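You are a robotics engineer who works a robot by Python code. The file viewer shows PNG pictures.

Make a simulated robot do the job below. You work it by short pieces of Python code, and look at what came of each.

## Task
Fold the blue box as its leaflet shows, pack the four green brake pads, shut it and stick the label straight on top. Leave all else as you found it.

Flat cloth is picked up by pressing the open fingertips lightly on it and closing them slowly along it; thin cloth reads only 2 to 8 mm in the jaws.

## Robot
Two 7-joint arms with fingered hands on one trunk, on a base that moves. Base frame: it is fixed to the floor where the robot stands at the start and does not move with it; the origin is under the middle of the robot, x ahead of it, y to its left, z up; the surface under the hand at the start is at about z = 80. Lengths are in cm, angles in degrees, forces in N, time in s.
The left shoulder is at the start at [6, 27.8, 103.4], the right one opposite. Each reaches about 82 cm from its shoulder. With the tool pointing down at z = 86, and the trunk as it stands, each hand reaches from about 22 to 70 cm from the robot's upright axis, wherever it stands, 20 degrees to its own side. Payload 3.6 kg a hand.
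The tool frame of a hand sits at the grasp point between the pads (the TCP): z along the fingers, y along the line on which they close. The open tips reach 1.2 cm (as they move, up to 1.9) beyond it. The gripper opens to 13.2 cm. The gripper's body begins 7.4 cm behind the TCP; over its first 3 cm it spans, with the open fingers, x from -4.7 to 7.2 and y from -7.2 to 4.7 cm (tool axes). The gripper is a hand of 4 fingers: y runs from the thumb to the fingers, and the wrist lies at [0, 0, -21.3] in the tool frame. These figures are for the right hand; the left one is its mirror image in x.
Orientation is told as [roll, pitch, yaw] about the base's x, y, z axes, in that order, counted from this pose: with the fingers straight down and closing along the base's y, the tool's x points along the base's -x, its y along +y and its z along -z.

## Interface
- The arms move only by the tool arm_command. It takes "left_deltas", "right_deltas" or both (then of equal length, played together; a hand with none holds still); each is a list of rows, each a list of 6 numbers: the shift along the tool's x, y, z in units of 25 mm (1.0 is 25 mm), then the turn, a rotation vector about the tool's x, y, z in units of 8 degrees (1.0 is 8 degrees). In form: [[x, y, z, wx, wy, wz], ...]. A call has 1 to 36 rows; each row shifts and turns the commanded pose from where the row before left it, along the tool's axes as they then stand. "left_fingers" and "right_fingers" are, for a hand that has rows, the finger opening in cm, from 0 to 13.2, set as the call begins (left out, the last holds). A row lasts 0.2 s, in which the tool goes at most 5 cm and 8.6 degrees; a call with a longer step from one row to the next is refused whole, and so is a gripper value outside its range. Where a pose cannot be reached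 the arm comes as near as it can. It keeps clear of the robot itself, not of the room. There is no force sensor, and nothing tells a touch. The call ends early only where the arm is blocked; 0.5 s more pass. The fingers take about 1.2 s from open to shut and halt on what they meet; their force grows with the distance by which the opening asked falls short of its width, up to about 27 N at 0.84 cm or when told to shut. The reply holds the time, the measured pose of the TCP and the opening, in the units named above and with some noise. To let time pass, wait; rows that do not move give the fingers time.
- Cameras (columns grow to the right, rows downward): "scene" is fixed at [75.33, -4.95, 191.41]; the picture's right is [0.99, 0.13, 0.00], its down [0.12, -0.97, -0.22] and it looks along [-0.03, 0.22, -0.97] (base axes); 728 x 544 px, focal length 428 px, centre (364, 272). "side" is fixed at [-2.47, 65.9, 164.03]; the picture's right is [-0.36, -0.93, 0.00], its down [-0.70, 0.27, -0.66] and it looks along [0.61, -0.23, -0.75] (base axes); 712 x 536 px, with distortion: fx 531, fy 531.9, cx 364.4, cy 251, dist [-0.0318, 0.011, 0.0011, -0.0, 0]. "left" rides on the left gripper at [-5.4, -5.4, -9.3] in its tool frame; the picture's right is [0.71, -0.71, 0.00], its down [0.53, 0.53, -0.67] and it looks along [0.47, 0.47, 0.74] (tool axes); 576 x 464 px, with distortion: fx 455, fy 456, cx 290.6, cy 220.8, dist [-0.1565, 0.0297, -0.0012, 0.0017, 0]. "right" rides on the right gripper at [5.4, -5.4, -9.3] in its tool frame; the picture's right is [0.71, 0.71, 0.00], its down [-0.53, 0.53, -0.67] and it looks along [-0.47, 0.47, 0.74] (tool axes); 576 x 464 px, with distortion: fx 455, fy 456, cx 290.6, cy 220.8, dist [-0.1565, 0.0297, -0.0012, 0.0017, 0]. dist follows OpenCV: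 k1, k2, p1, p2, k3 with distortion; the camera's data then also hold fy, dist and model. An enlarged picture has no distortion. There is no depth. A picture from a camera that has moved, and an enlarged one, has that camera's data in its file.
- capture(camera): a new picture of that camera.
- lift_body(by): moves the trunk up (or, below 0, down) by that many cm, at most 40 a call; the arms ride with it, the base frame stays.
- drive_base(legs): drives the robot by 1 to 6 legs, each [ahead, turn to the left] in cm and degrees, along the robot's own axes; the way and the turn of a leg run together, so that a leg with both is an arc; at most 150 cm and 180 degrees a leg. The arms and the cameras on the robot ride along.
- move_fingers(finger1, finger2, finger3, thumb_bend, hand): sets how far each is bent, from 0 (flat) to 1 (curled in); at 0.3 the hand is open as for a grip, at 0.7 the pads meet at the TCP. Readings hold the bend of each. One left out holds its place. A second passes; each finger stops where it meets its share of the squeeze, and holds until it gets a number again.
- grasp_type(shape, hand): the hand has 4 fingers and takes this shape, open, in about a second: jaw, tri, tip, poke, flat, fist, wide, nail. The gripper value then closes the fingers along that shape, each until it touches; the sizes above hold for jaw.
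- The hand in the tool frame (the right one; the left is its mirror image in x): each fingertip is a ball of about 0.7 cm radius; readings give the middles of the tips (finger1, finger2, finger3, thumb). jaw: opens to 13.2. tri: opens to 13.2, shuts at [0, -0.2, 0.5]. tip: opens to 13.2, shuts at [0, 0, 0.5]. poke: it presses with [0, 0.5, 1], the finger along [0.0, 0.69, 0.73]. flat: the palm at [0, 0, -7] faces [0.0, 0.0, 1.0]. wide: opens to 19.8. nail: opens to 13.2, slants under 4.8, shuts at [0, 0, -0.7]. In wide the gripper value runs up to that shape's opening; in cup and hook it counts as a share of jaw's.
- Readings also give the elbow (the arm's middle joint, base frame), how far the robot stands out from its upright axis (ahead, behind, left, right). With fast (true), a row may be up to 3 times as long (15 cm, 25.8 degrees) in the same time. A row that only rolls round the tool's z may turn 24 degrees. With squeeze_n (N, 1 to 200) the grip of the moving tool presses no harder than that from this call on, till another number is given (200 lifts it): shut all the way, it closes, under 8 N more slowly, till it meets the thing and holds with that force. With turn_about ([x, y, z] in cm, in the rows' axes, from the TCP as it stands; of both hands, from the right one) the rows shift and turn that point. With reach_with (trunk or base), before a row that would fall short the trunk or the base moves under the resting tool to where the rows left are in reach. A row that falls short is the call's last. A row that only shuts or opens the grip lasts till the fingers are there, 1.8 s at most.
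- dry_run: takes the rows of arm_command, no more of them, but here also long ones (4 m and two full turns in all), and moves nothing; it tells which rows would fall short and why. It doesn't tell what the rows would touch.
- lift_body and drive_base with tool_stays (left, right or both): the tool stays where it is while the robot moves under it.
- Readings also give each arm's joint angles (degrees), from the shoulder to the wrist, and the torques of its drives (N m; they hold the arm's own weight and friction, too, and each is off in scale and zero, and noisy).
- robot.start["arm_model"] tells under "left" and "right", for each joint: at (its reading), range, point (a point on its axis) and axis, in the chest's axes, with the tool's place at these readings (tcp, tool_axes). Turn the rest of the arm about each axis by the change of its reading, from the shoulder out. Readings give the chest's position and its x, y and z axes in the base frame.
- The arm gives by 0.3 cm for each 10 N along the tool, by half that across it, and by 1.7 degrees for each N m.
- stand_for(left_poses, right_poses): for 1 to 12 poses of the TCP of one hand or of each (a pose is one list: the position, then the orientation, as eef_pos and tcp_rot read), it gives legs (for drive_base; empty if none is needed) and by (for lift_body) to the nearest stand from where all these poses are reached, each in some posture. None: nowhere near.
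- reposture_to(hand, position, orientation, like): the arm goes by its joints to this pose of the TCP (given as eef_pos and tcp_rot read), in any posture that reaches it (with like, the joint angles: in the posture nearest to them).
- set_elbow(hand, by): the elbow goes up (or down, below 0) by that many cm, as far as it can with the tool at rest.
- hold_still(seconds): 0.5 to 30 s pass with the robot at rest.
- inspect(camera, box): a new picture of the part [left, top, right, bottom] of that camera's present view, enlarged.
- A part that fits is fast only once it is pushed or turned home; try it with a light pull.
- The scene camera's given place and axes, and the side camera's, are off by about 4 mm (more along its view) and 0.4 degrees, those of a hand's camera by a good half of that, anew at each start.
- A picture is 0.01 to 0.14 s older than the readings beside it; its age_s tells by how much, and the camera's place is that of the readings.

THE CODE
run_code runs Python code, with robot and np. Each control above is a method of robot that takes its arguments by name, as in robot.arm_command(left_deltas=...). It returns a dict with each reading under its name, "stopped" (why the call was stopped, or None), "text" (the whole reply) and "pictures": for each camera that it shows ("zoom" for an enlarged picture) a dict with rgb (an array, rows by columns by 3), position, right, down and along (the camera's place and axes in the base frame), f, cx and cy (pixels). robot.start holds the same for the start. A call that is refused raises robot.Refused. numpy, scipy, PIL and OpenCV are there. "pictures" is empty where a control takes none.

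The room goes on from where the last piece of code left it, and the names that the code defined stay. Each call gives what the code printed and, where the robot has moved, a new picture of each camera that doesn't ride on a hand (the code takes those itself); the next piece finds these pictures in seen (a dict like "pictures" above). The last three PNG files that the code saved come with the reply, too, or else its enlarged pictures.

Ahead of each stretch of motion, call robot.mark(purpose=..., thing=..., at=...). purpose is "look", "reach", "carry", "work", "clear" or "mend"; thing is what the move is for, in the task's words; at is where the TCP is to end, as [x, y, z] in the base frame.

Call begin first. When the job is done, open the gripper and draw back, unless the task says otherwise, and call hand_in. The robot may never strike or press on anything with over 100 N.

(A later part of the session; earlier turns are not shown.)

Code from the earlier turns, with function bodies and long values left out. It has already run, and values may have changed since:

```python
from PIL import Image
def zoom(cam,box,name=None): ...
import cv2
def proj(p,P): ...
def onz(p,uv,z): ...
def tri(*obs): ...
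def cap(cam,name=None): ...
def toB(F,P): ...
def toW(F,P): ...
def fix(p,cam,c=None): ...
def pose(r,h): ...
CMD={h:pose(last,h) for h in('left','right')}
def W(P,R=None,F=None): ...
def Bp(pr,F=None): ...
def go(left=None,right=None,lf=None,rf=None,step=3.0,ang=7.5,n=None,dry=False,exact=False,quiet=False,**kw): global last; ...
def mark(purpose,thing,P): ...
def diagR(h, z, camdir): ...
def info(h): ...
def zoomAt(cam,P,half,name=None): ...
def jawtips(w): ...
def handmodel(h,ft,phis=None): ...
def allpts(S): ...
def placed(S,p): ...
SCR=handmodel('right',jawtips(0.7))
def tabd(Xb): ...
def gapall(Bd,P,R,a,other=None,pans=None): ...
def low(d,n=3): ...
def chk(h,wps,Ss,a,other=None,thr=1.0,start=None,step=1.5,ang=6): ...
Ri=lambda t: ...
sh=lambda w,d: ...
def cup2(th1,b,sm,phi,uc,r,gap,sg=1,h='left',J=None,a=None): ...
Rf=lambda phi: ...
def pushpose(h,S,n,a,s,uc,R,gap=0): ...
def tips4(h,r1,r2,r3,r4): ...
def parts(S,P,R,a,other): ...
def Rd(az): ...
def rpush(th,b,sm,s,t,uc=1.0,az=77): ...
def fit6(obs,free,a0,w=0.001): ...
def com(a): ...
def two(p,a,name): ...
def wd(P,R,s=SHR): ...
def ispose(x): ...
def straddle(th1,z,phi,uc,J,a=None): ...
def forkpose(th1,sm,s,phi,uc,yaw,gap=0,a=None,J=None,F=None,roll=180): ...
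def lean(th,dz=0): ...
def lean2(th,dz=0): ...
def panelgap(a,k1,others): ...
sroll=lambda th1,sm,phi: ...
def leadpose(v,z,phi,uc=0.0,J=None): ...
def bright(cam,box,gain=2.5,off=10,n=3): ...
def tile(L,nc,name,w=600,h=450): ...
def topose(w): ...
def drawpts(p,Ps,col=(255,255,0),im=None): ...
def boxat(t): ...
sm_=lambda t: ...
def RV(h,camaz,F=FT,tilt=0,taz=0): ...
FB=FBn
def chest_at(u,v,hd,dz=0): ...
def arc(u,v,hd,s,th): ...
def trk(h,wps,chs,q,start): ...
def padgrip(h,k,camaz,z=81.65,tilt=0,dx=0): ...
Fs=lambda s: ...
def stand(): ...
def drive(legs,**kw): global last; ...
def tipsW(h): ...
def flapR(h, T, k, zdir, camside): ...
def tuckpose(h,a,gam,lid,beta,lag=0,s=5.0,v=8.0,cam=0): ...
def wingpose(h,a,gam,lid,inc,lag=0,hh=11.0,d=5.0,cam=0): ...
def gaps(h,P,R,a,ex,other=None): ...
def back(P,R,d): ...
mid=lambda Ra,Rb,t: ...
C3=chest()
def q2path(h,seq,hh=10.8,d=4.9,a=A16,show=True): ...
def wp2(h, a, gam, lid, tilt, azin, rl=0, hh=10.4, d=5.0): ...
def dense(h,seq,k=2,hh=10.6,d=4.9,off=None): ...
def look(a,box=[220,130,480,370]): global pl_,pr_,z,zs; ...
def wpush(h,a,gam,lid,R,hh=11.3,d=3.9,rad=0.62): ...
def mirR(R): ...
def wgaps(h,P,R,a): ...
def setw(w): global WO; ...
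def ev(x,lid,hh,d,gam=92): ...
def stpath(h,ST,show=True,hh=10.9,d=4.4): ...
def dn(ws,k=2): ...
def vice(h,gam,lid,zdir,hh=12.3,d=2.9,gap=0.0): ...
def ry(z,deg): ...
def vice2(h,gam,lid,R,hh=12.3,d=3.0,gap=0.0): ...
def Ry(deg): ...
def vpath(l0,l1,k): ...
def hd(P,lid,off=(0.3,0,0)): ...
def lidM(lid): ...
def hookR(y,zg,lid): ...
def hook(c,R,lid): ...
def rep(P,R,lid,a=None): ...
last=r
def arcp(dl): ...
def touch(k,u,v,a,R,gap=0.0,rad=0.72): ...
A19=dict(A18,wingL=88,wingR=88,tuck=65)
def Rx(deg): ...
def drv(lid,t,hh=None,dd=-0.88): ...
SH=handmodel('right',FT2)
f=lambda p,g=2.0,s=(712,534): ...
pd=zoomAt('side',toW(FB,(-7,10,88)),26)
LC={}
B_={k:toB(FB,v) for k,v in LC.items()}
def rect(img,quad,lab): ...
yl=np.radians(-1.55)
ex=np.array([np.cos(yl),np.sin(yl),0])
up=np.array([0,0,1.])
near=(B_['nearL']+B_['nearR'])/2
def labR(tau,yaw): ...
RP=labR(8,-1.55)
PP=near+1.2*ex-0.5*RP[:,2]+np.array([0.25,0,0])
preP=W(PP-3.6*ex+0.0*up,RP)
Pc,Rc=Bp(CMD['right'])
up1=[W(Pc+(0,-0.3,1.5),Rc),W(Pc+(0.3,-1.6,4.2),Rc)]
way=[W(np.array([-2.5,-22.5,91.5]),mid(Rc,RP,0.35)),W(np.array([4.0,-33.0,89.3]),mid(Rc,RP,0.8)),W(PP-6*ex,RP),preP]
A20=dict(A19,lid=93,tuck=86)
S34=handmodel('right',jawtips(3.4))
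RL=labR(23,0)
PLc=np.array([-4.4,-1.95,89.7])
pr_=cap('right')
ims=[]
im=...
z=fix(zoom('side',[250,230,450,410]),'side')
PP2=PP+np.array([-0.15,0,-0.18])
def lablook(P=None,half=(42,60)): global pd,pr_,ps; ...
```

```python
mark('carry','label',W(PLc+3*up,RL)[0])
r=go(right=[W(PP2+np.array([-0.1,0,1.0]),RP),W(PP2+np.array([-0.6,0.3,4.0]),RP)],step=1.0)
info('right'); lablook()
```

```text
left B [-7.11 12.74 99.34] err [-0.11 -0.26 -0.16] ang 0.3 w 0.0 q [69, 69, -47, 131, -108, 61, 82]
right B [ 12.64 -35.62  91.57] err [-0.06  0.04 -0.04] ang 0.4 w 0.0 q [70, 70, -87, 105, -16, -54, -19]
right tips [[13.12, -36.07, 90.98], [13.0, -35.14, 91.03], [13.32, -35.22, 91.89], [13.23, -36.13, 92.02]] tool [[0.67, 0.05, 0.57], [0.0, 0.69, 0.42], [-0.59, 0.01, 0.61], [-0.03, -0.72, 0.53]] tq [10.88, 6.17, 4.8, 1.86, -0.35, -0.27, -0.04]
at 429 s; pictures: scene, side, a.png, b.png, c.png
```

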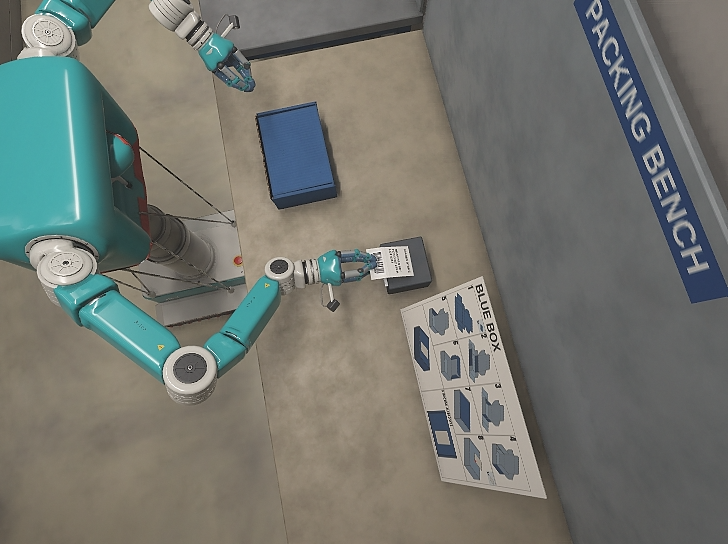

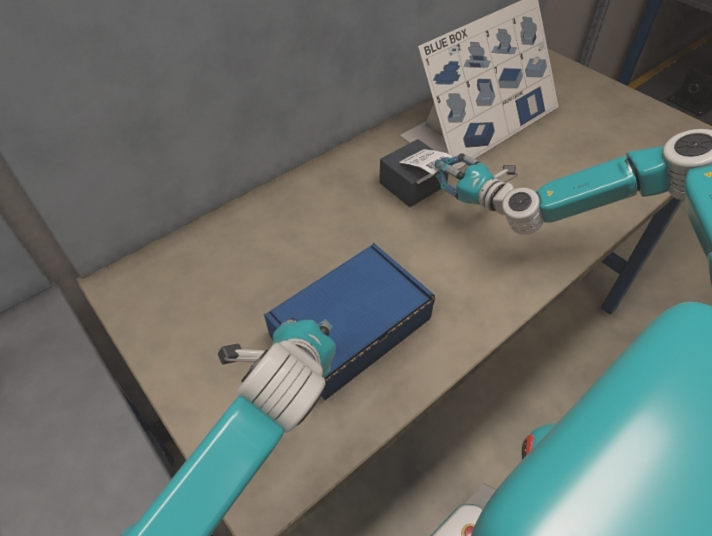

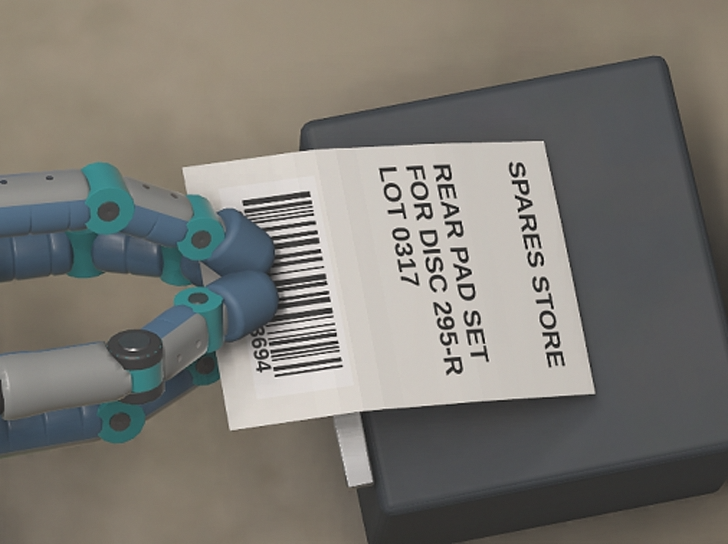

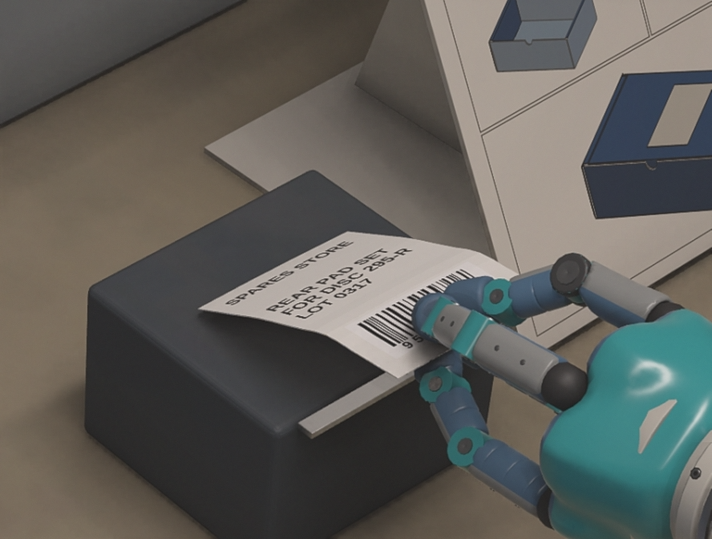

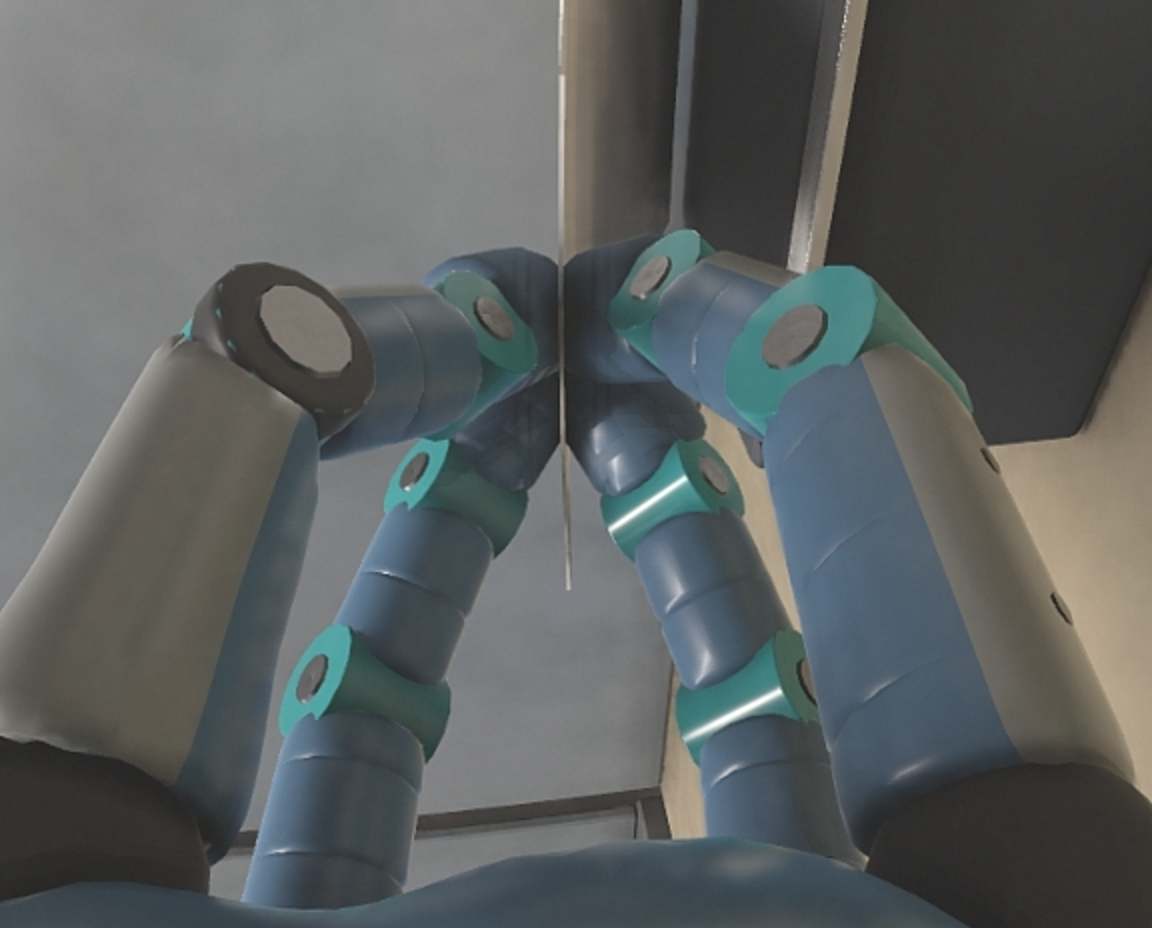

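```python
def tris(d):
    o={}
    for k,(a_,b_) in d.items():
        X,res=tri((ps,a_),(pd,b_)); o[k]=toB(FB,X); print(k,o[k],res)
    return o
Q=tris({'nL':((183,166),(398,378)),'hL':((315,150),(327,338)),'fL':((544,141),(198,310)),'fR':((595,395),(347,232)),'hR':((368,411),(470,251))})
for a_,b_ in(('nL','hL'),('hL','fL'),('hR','fR')):
    d=Q[b_]-Q[a_]; print(a_,b_,np.linalg.norm(d).round(2),'slope %.1f'%np.degrees(np.arctan2(-d[2],np.hypot(d[0],d[1]))),'yaw %.1f'%np.degrees(np.arctan2(d[1],d[0])))
p=zoomAt('side',toW(FB,(18,-34,90)),28); Image.fromarray(p['rgb']).resize((1424,1078),Image.BICUBIC).save('a.png')
ll_=zoom('left',[420,0,576,190]); Image.fromarray(ll_['rgb']).resize((1152,922)).save('b.png')
```

```text
nL [ 12.01 -31.86  91.79] [0.03, 0.03]
hL [ 15.7  -32.05  91.15] [0.06, 0.06]
fL [ 22.51 -32.34  88.01] [0.03, 0.03]
fR [ 22.17 -39.89  88.02] [0.01, 0.01]
hR [ 15.61 -39.51  91.19] [0.11, 0.11]
nL hL 3.75 slope 9.7 yaw -2.9
hL fL 7.5 slope 24.8 yaw -2.4
hR fR 7.3 slope 25.8 yaw -3.3
at 429 s; pictures: a.png, b.png
```

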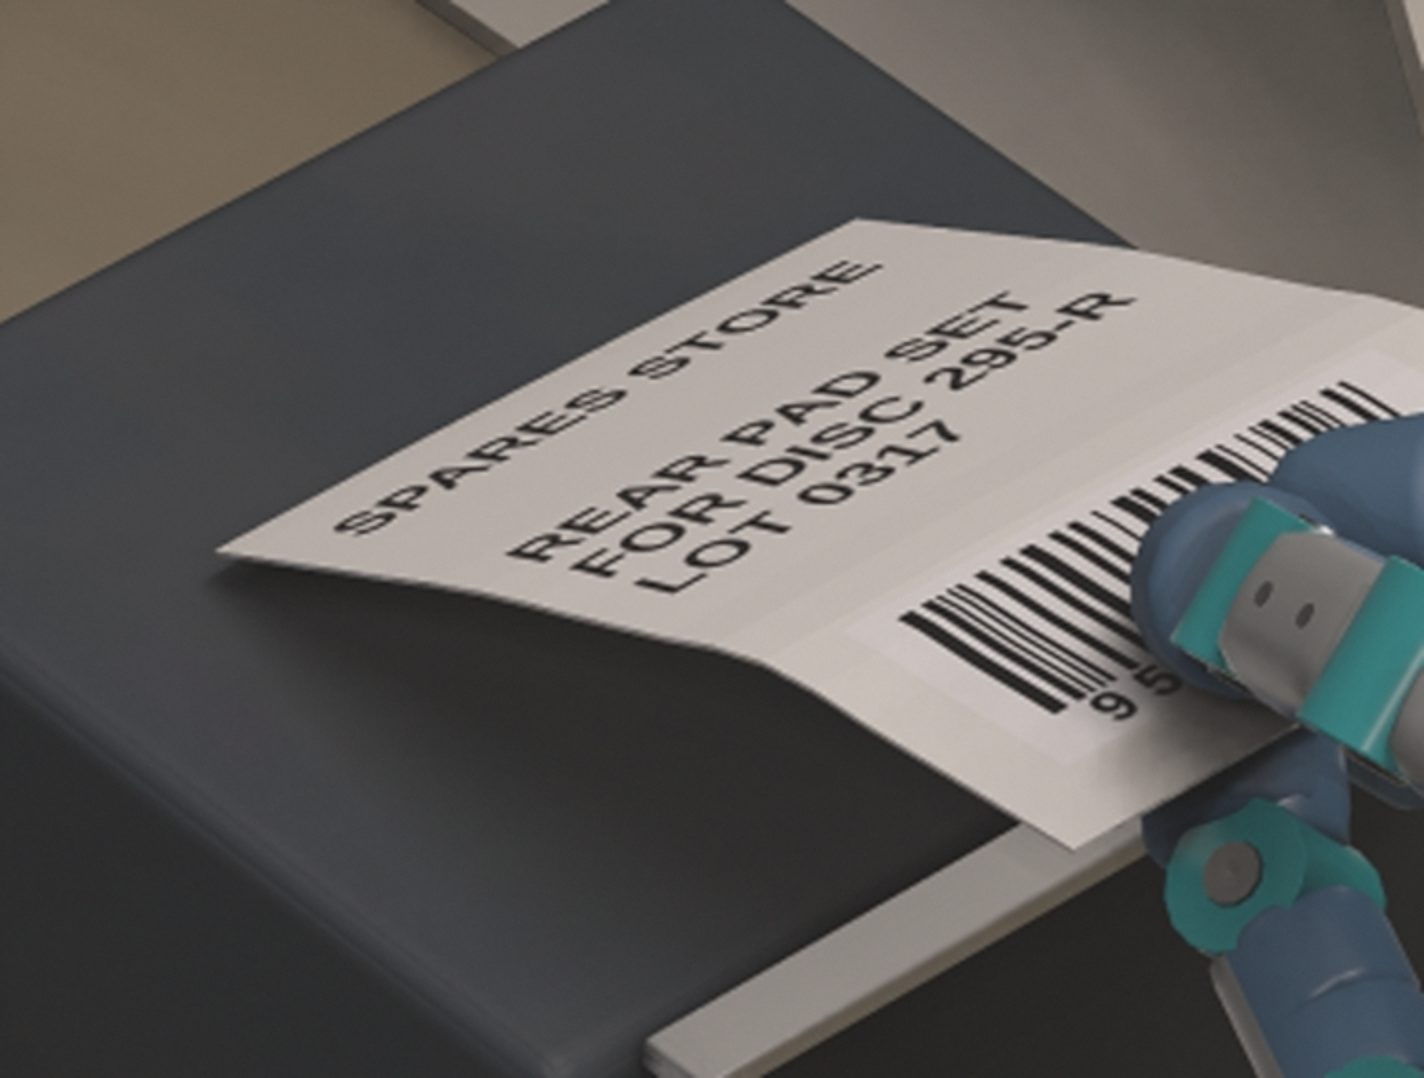

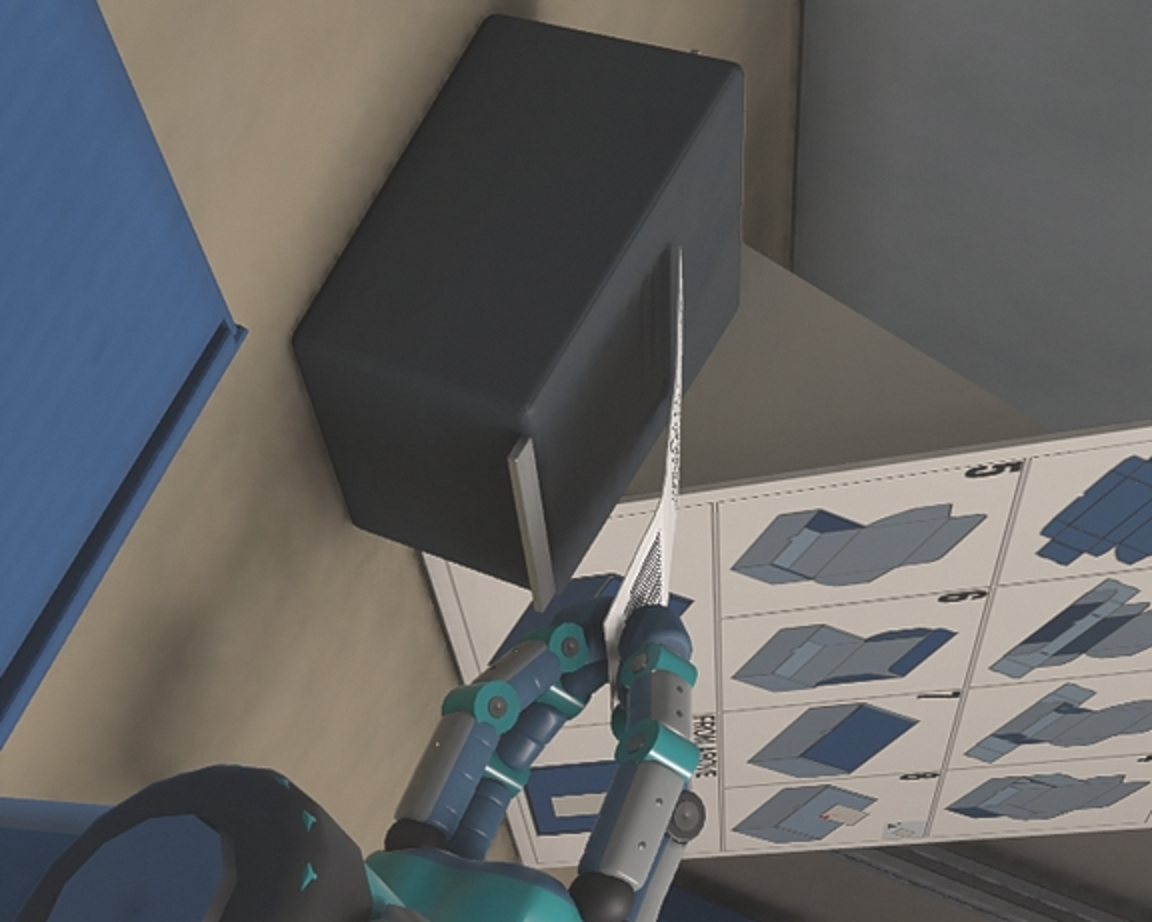

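```python
ps=fix(zoom('scene',[245,92,350,215]),'scene'); pd=fix(zoom('side',[255,232,445,402]),'side')
up2=lambda p,g=1.6:Image.fromarray(np.clip(p['rgb']*g,0,255).astype(np.uint8)).resize((p['rgb'].shape[1]*2,p['rgb'].shape[0]*2),Image.BICUBIC)
up2(ps).save('a.png'); up2(pd).save('b.png')
```

```text
at 429 s; pictures: a.png, b.png
```

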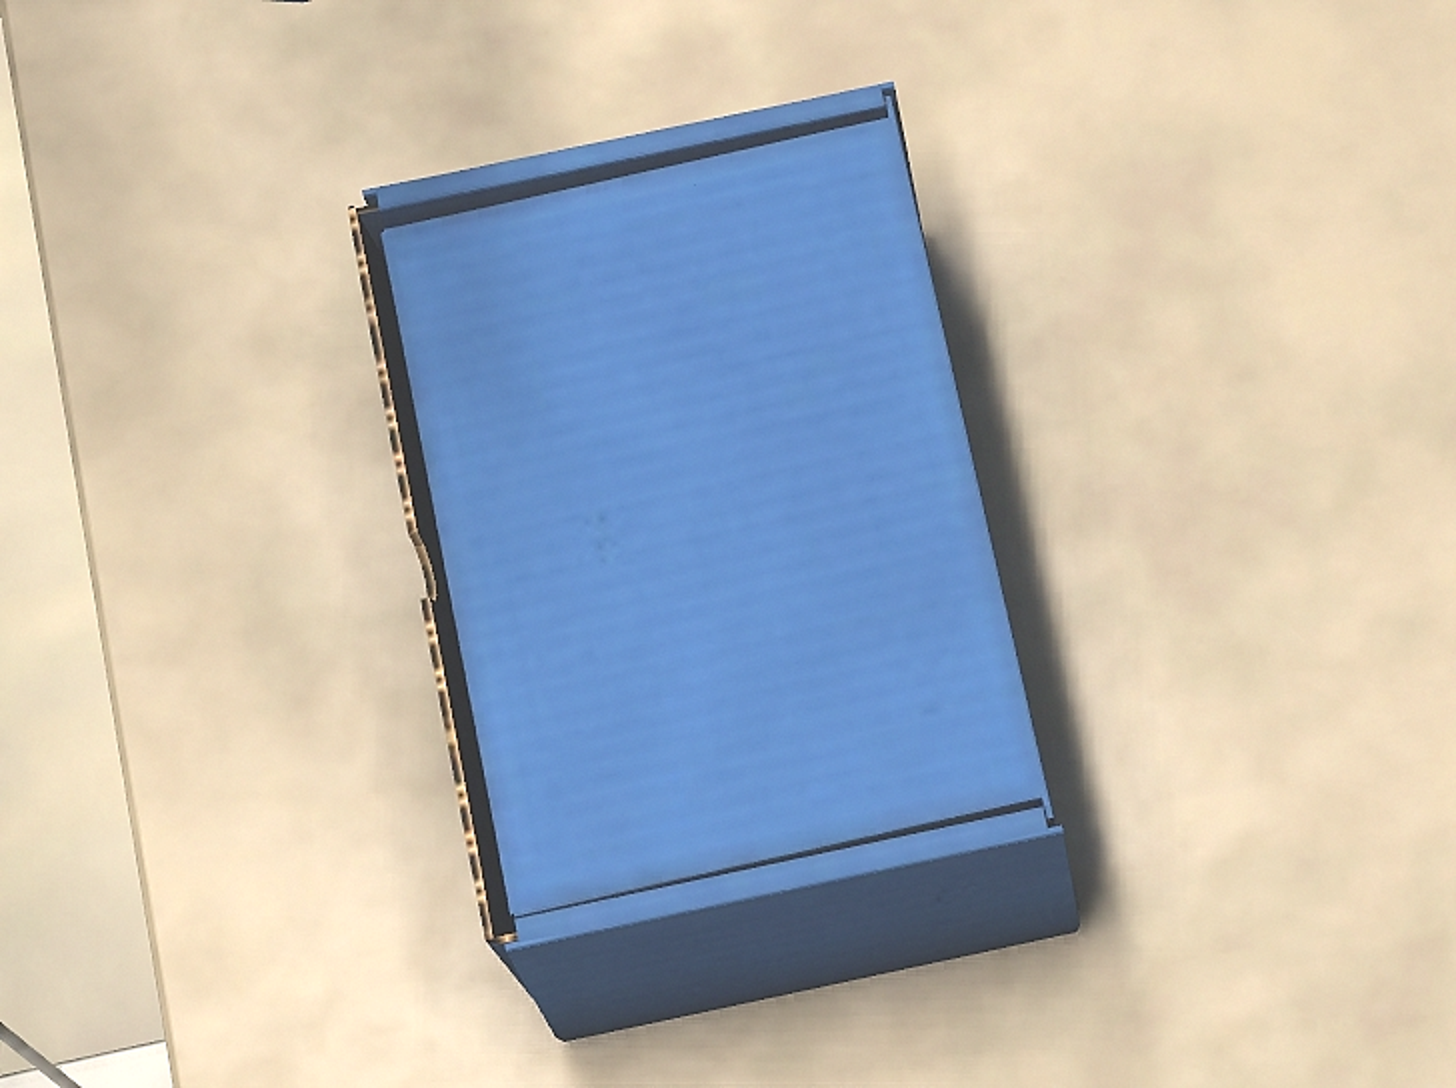

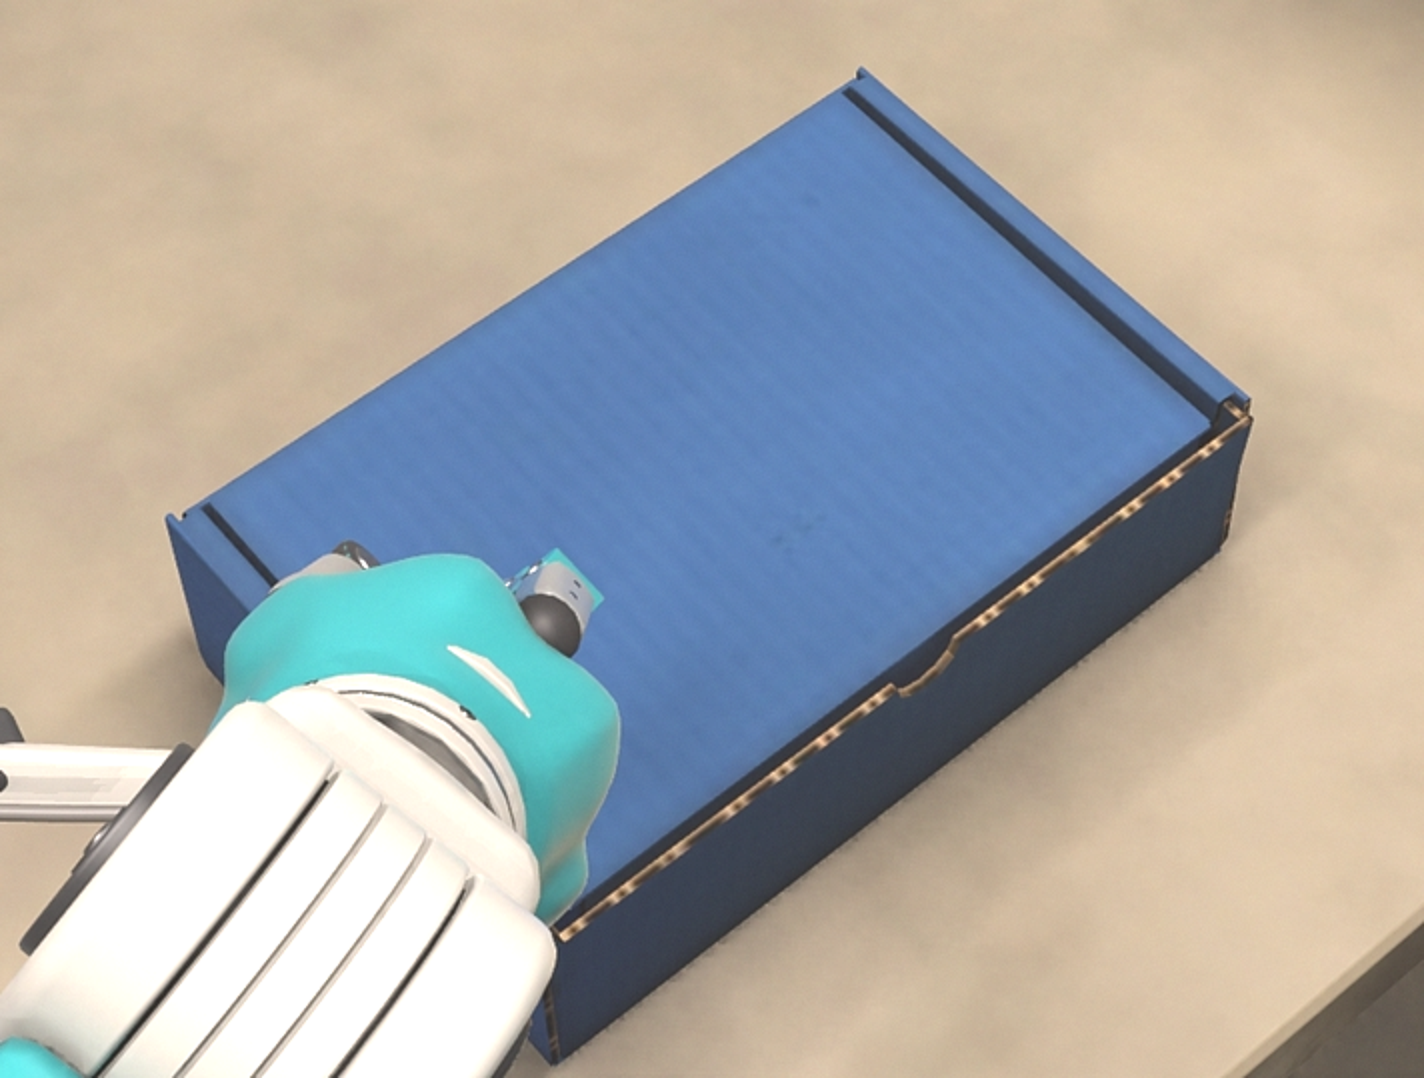

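```python
h2=lambda d:{k:(np.array(a)/2,np.array(b)/2) for k,(a,b) in d.items()}
QL=tris(h2({'bL':((888,117),(211,504)),'bR':((1041,798),(842,93)),'fR':((511,915),(1211,424)),'wR':((487,938),(1252,418)),'wL':((351,207),(560,938)),'sbL':((893,83),(166,515)),'sbR':((1063,828),(862,67))}))
zf=QL['fR'][2]
for nm,uv,zz in(('fL',(382,232),zf),('backedge L',(898,118),87.75),('backedge R',(1050,800),87.75)): print(nm,toB(FB,onz(ps,np.array(uv)/2,zz)))
print(onz.__doc__,Bp(pose(last,'right'))[0])
```

```text
bL [ 7.69 11.51 87.76] [0.0, 0.0]
bR [  7.8  -11.4   87.82] [0.01, 0.01]
fR [ -7.97 -11.42  87.35] [0.01, 0.01]
wR [ -8.73 -12.18  87.77] [0.02, 0.02]
wL [-8.77 12.17 87.64] [0.04, 0.04]
sbL [ 8.1  12.64 87.8 ] [0.06, 0.06]
sbR [  8.21 -12.51  87.88] [0.03, 0.03]
fL [-8.06 11.3  87.35]
backedge L [ 7.98 11.42 87.75]
backedge R [  8.04 -11.5   87.75]
None [ 12.64 -35.62  91.57]
at 429 s; pictures: none, as the robot has not moved
```

```python
from scipy.optimize import fsolve
lS=3.76; kS=0.14; YL=0.3; slope=1.6
def lidz(u): return 87.57+u*np.tan(np.radians(slope))
def shape(th1,H=None):
    # slopes in degrees relative to the lid; H: height of first hinge over the far edge (None: hanging free)
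    c=lambda x:np.cos(np.radians(x)); s=lambda x:np.sin(np.radians(x))
    def f(x):
        t2,t3,N=x
        return [kS*(t2-th1)-(1.5*c(t2)+0.5*c(t3))+N*(c(t2)+c(t3)),kS*(t3-t2)-0.5*c(t3)+N*c(t3),N if H is None else lS*(s(t2)+s(t3))-H]
    t2,t3,N=fsolve(f,[20,20,0])
    if t3<0: t3=0; t2=np.degrees(np.arcsin(H/lS))
    return lS*(c(t2)+c(t3)),lS*(s(t2)+s(t3)),t2,t3,N
FAR=np.array([5.55,-1.92,0]); COR=np.zeros(3); YH=YL+1.0
def layP(tau,H=None,lift=0.0):
    span,H_,t2,t3,N=shape(tau+1+slope,H); e=np.array([np.cos(np.radians(YL)),np.sin(np.radians(YL)),0])
    hp=FAR-span*e; hp[2]=lidz(hp[0])+H_+0.03+lift
    R=labR(tau,YH); eyh=np.array([-R[1,2],R[0,2],0]); eyh/=np.linalg.norm(eyh)
    return hp-3.04*R[:,2]+0.08*eyh+COR,R,(round(span,2),round(H_,2),round(t2,1),round(t3,1),round(N,2))
A21=dict(A20,back=90.5,lid=91.1,tuck=86)
for tau,H in((12,None),(13,3.0),(15,2.4),(18,1.8),(22,1.2),(27,0.65),(31,0.3),(34,0.12)):
    P,R,i=layP(tau,H); print(tau,P,i,low(gapall(allpts(SCR),P,R,A21),2))
Ph,Rh,_=layP(12,None,1.0)
cw=[W(np.array([10.5,-33.5,94.3]),RP),W(np.array([0.5,-17,95.3]),mid(RP,Rh,0.6)),W(Ph+(0,-3,0.9),Rh),W(Ph,Rh)]
trk('right',cw+[W(*layP(34,0.12)[:2])],C3,np.array(last['right_joint angles']),CMD['right'])
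r=go(right=cw+[W(*layP(t,H)[:2]) for t,H in((13,3.0),(22,1.2),(34,0.12))],dry=True)
if 'every row' in r['text']:
    mark('carry','label',W(*layP(34,0.12)[:2])[0]); r=go(right=cw,step=2.8)
    lablook(toW(FB,(0,-2,89.5)),(48,78))
```

```text
12 [-4.01 -1.94 91.82] (np.float64(6.59), np.float64(3.62), np.float64(27.2), np.float64(30.3), np.float64(0.0)) [(1.69, 'front'), (1.82, 'lid')]
13 [-4.31 -1.94 91.25] (np.float64(6.9), np.float64(3.0), np.float64(23.2), np.float64(23.8), np.float64(0.42)) [(1.12, 'front'), (1.35, 'lid')]
15 [-4.51 -1.94 90.74] (np.float64(7.13), np.float64(2.4), np.float64(19.8), np.float64(17.5), np.float64(0.84)) [(0.72, 'front'), (1.03, 'lid')]
18 [-4.63 -1.94 90.29] (np.float64(7.29), np.float64(1.8), np.float64(16.6), np.float64(11.1), np.float64(1.28)) [(0.46, 'front'), (0.79, 'lid')]
22 [-4.67 -1.94 89.89] (np.float64(7.4), np.float64(1.2), np.float64(13.7), np.float64(4.7), np.float64(1.77)) [(0.34, 'front'), (0.57, 'lid')]
27 [-4.62 -1.94 89.58] (np.float64(7.46), np.float64(0.65), np.float64(10.0), 0, np.float64(2.28)) [(0.39, 'lid'), (0.4, 'front')]
31 [-4.56 -1.94 89.41] (np.float64(7.51), np.float64(0.3), np.float64(4.6), 0, np.float64(2.67)) [(0.31, 'lid'), (0.5, 'front')]
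34 [-4.49 -1.94 89.36] (np.float64(7.52), np.float64(0.12), np.float64(1.8), 0, np.float64(2.92)) [(0.28, 'lid'), (0.66, 'front')]
right [  8.9 -39.8  94.3] q [ 73.  71. -87. 112. -12. -59. -23.] err 0.0 sh [-49. -36. 109.] elbow [-28. -60. 109.] wrist [-12. -39.  97.] d 38.4
right [ -1.1 -23.3  95.3] q [ 78.  50. -86. 129.  -3. -94. -31.] err 0.0 sh [-49. -36. 109.] elbow [-21. -51. 106.] wrist [-22. -23.  99.] d 31.1
right [ -5.7 -11.2  93.7] q [  80.   26.  -86.  121.   -1. -109.  -33.] err 0.0 sh [-49. -36. 109.] elbow [-18. -39. 103.] wrist [-27. -12.  98.] d 34.8
right [-5.7 -8.2 92.8] q [  80.   20.  -86.  115.   -2. -109.  -33.] err 0.0 sh [-49. -36. 109.] elbow [-18. -36. 102.] wrist [-27.  -9.  97.] d 37.2
right [-6.2 -8.2 89.4] q [  77.   21.  -75.  113.   19. -104.  -39.] err 0.0 sh [-49. -36. 109.] elbow [-18. -37. 101.] wrist [-24.  -9. 101.] d 37.9
17 rows; every row is in reach
right fingertips at the last pose, as now bent (base frame): [[45.9, 45.2, 88.7], [45.5, 46.1, 88.7], [46.1, 46.3, 89.4], [46.4, 45.4, 89.5]]
left B [-7.12 12.72 99.35] err [-0.12 -0.28 -0.15] ang 0.3 w 0.0 q [69, 70, -47, 131, -107, 62, 82]
right B [-4.1  -2.09 92.66] err [-0.09 -0.15 -0.16] ang 0.5 w 0.0 q [81, 20, -86, 116, -1, -110, -32]
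at 432 s; pictures: scene, side, a.png, b.png, c.png
```

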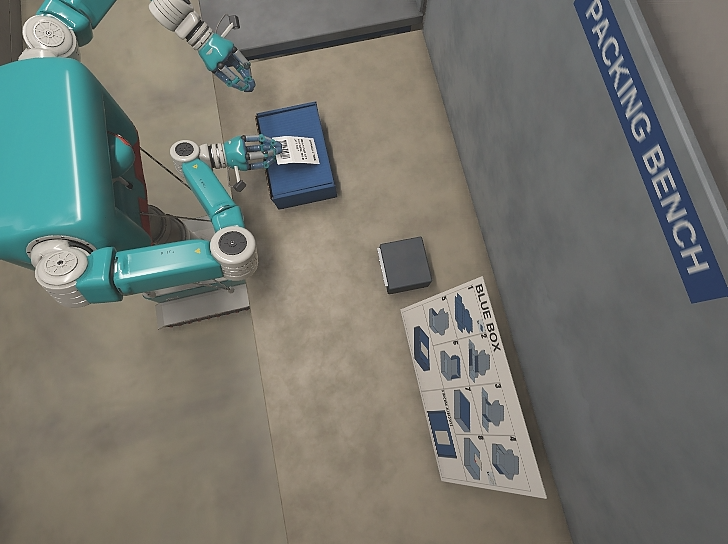

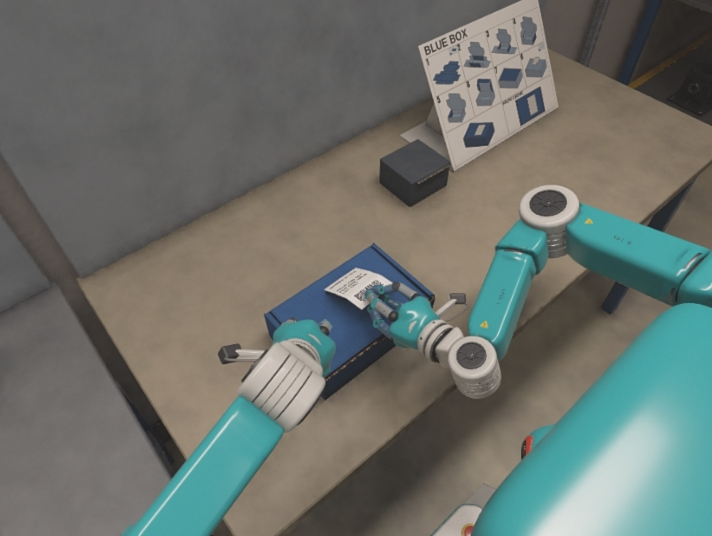

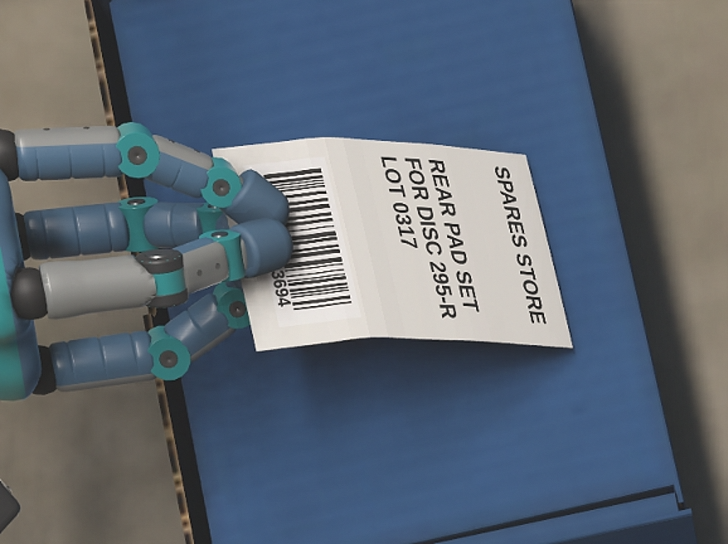

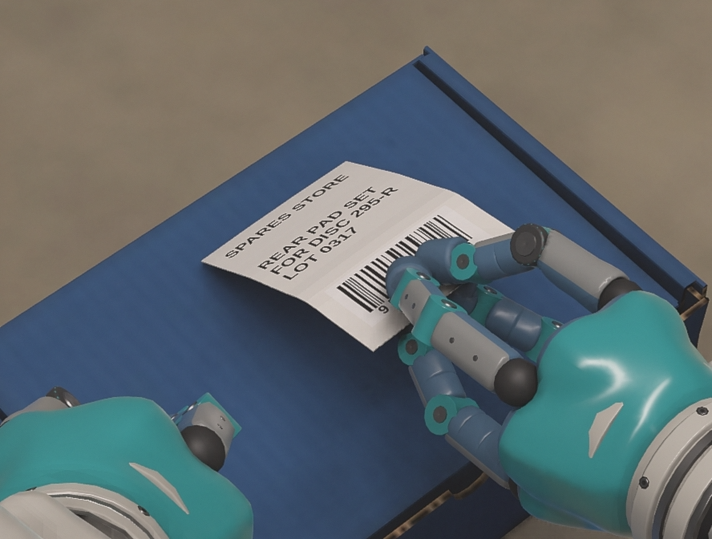

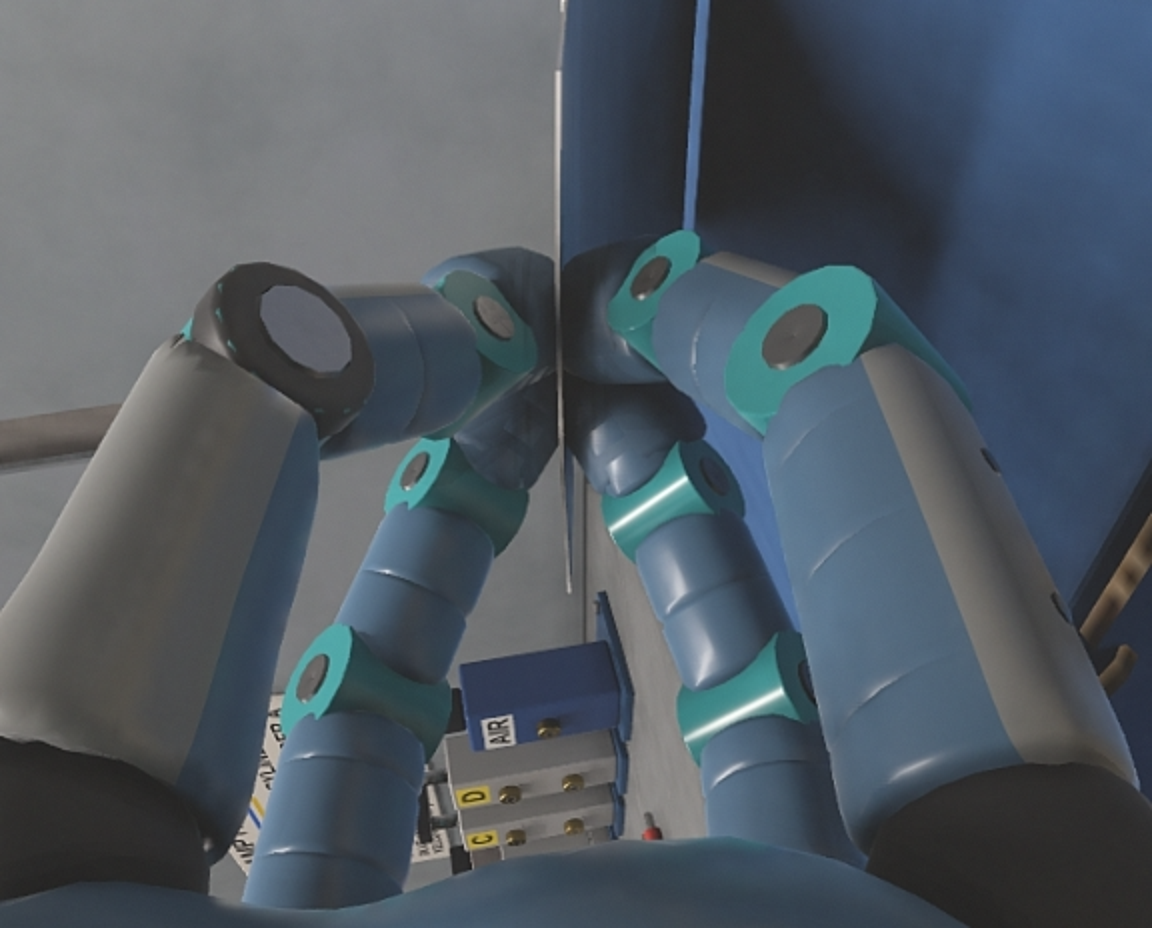

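```python
Q=tris({'nL':((212,149),(373,351)),'hL':((329,137),(303,303)),'fL':((527,154),(201,262)),'fR':((573,349),(347,161)),'hR':((373,338),(455,192))})
print('nR',toB(FB,onz(ps,(256,352),Q['nL'][2])))
for a_,b_ in(('nL','hL'),('hL','fL'),('hR','fR'),('nL','fL'),('fR','fL')):
    d=Q[b_]-Q[a_]; print(a_,b_,np.linalg.norm(d).round(2),'slope %.1f'%np.degrees(np.arctan2(-d[2],np.hypot(d[0],d[1]))),'yaw %.1f'%np.degrees(np.arctan2(d[1],d[0])))
print('far mid',(Q['fL']+Q['fR'])/2,'target',FAR[:2],lidz(5.55)+1.03)
```

```text
nL [-4.86  1.48 92.74] [0.02, 0.02]
hL [-1.05  1.63 91.79] [0.01, 0.01]
fL [ 5.28  1.78 88.03] [0.02, 0.02]
fR [ 5.44 -5.83 88.06] [0.01, 0.01]
hR [-0.89 -5.99 91.93] [0.04, 0.04]
nR [-4.7  -6.11 92.74]
nL hL 3.92 slope 13.9 yaw 2.3
hL fL 7.37 slope 30.7 yaw 1.3
hR fR 7.42 slope 31.4 yaw 1.4
nL fL 11.18 slope 24.9 yaw 1.7
fR fL 7.61 slope 0.2 yaw 91.3
far mid [ 5.36 -2.03 88.05] target [ 5.55 -1.92] 88.75502553704105
at 432 s; pictures: none, as the robot has not moved
```

```python
kS=0.11; YH=YL+1.0-1.1; COR=np.array([-0.07,0.2,0.3])
path=[layP(12,None,0.35),layP(12,None,0.0)]+[layP(t,H) for t,H in((12.5,3.5),(13.5,3.0),(15,2.4),(18,1.8),(22,1.2),(27,0.65),(31,0.3),(34,0.13))]
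for p in path: print(p[0],p[2][:2])
mark('carry','label',W(*path[-1][:2])[0])
r=go(right=[W(*p[:2]) for p in path],exact=True)
info('right')
lablook(toW(FB,(0,-2,88)),(48,78))
```

```text
[-3.86 -1.68 92.85] (np.float64(6.37), np.float64(3.99))
[-3.86 -1.68 92.5 ] (np.float64(6.37), np.float64(3.99))
[-4.14 -1.69 92.03] (np.float64(6.65), np.float64(3.5))
[-4.37 -1.69 91.57] (np.float64(6.9), np.float64(3.0))
[-4.58 -1.69 91.04] (np.float64(7.12), np.float64(2.4))
[-4.7  -1.69 90.59] (np.float64(7.29), np.float64(1.8))
[-4.73 -1.69 90.19] (np.float64(7.4), np.float64(1.2))
[-4.69 -1.69 89.88] (np.float64(7.46), np.float64(0.65))
[-4.63 -1.69 89.71] (np.float64(7.51), np.float64(0.3))
[-4.56 -1.69 89.67] (np.float64(7.52), np.float64(0.13))
left B [-7.11 12.75 99.34] err [-0.11 -0.25 -0.16] ang 0.3 w 0.0 q [69, 70, -47, 131, -107, 62, 82]
right B [-4.57 -1.78 89.55] err [-0.01 -0.09 -0.12] ang 0.4 w 0.0 q [77, 20, -73, 113, 19, -106, -39]
right tips [[-4.37, -2.21, 88.81], [-4.49, -1.29, 88.91], [-3.83, -1.35, 89.55], [-3.83, -2.26, 89.7]] tool [[0.67, 0.05, 0.57], [0.0, 0.69, 0.42], [-0.59, 0.01, 0.61], [-0.03, -0.72, 0.53]] tq [11.1, 2.37, 3.92, 2.99, -0.41, -0.07, 0.01]
at 435 s; pictures: scene, side, a.png, b.png, c.png
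```

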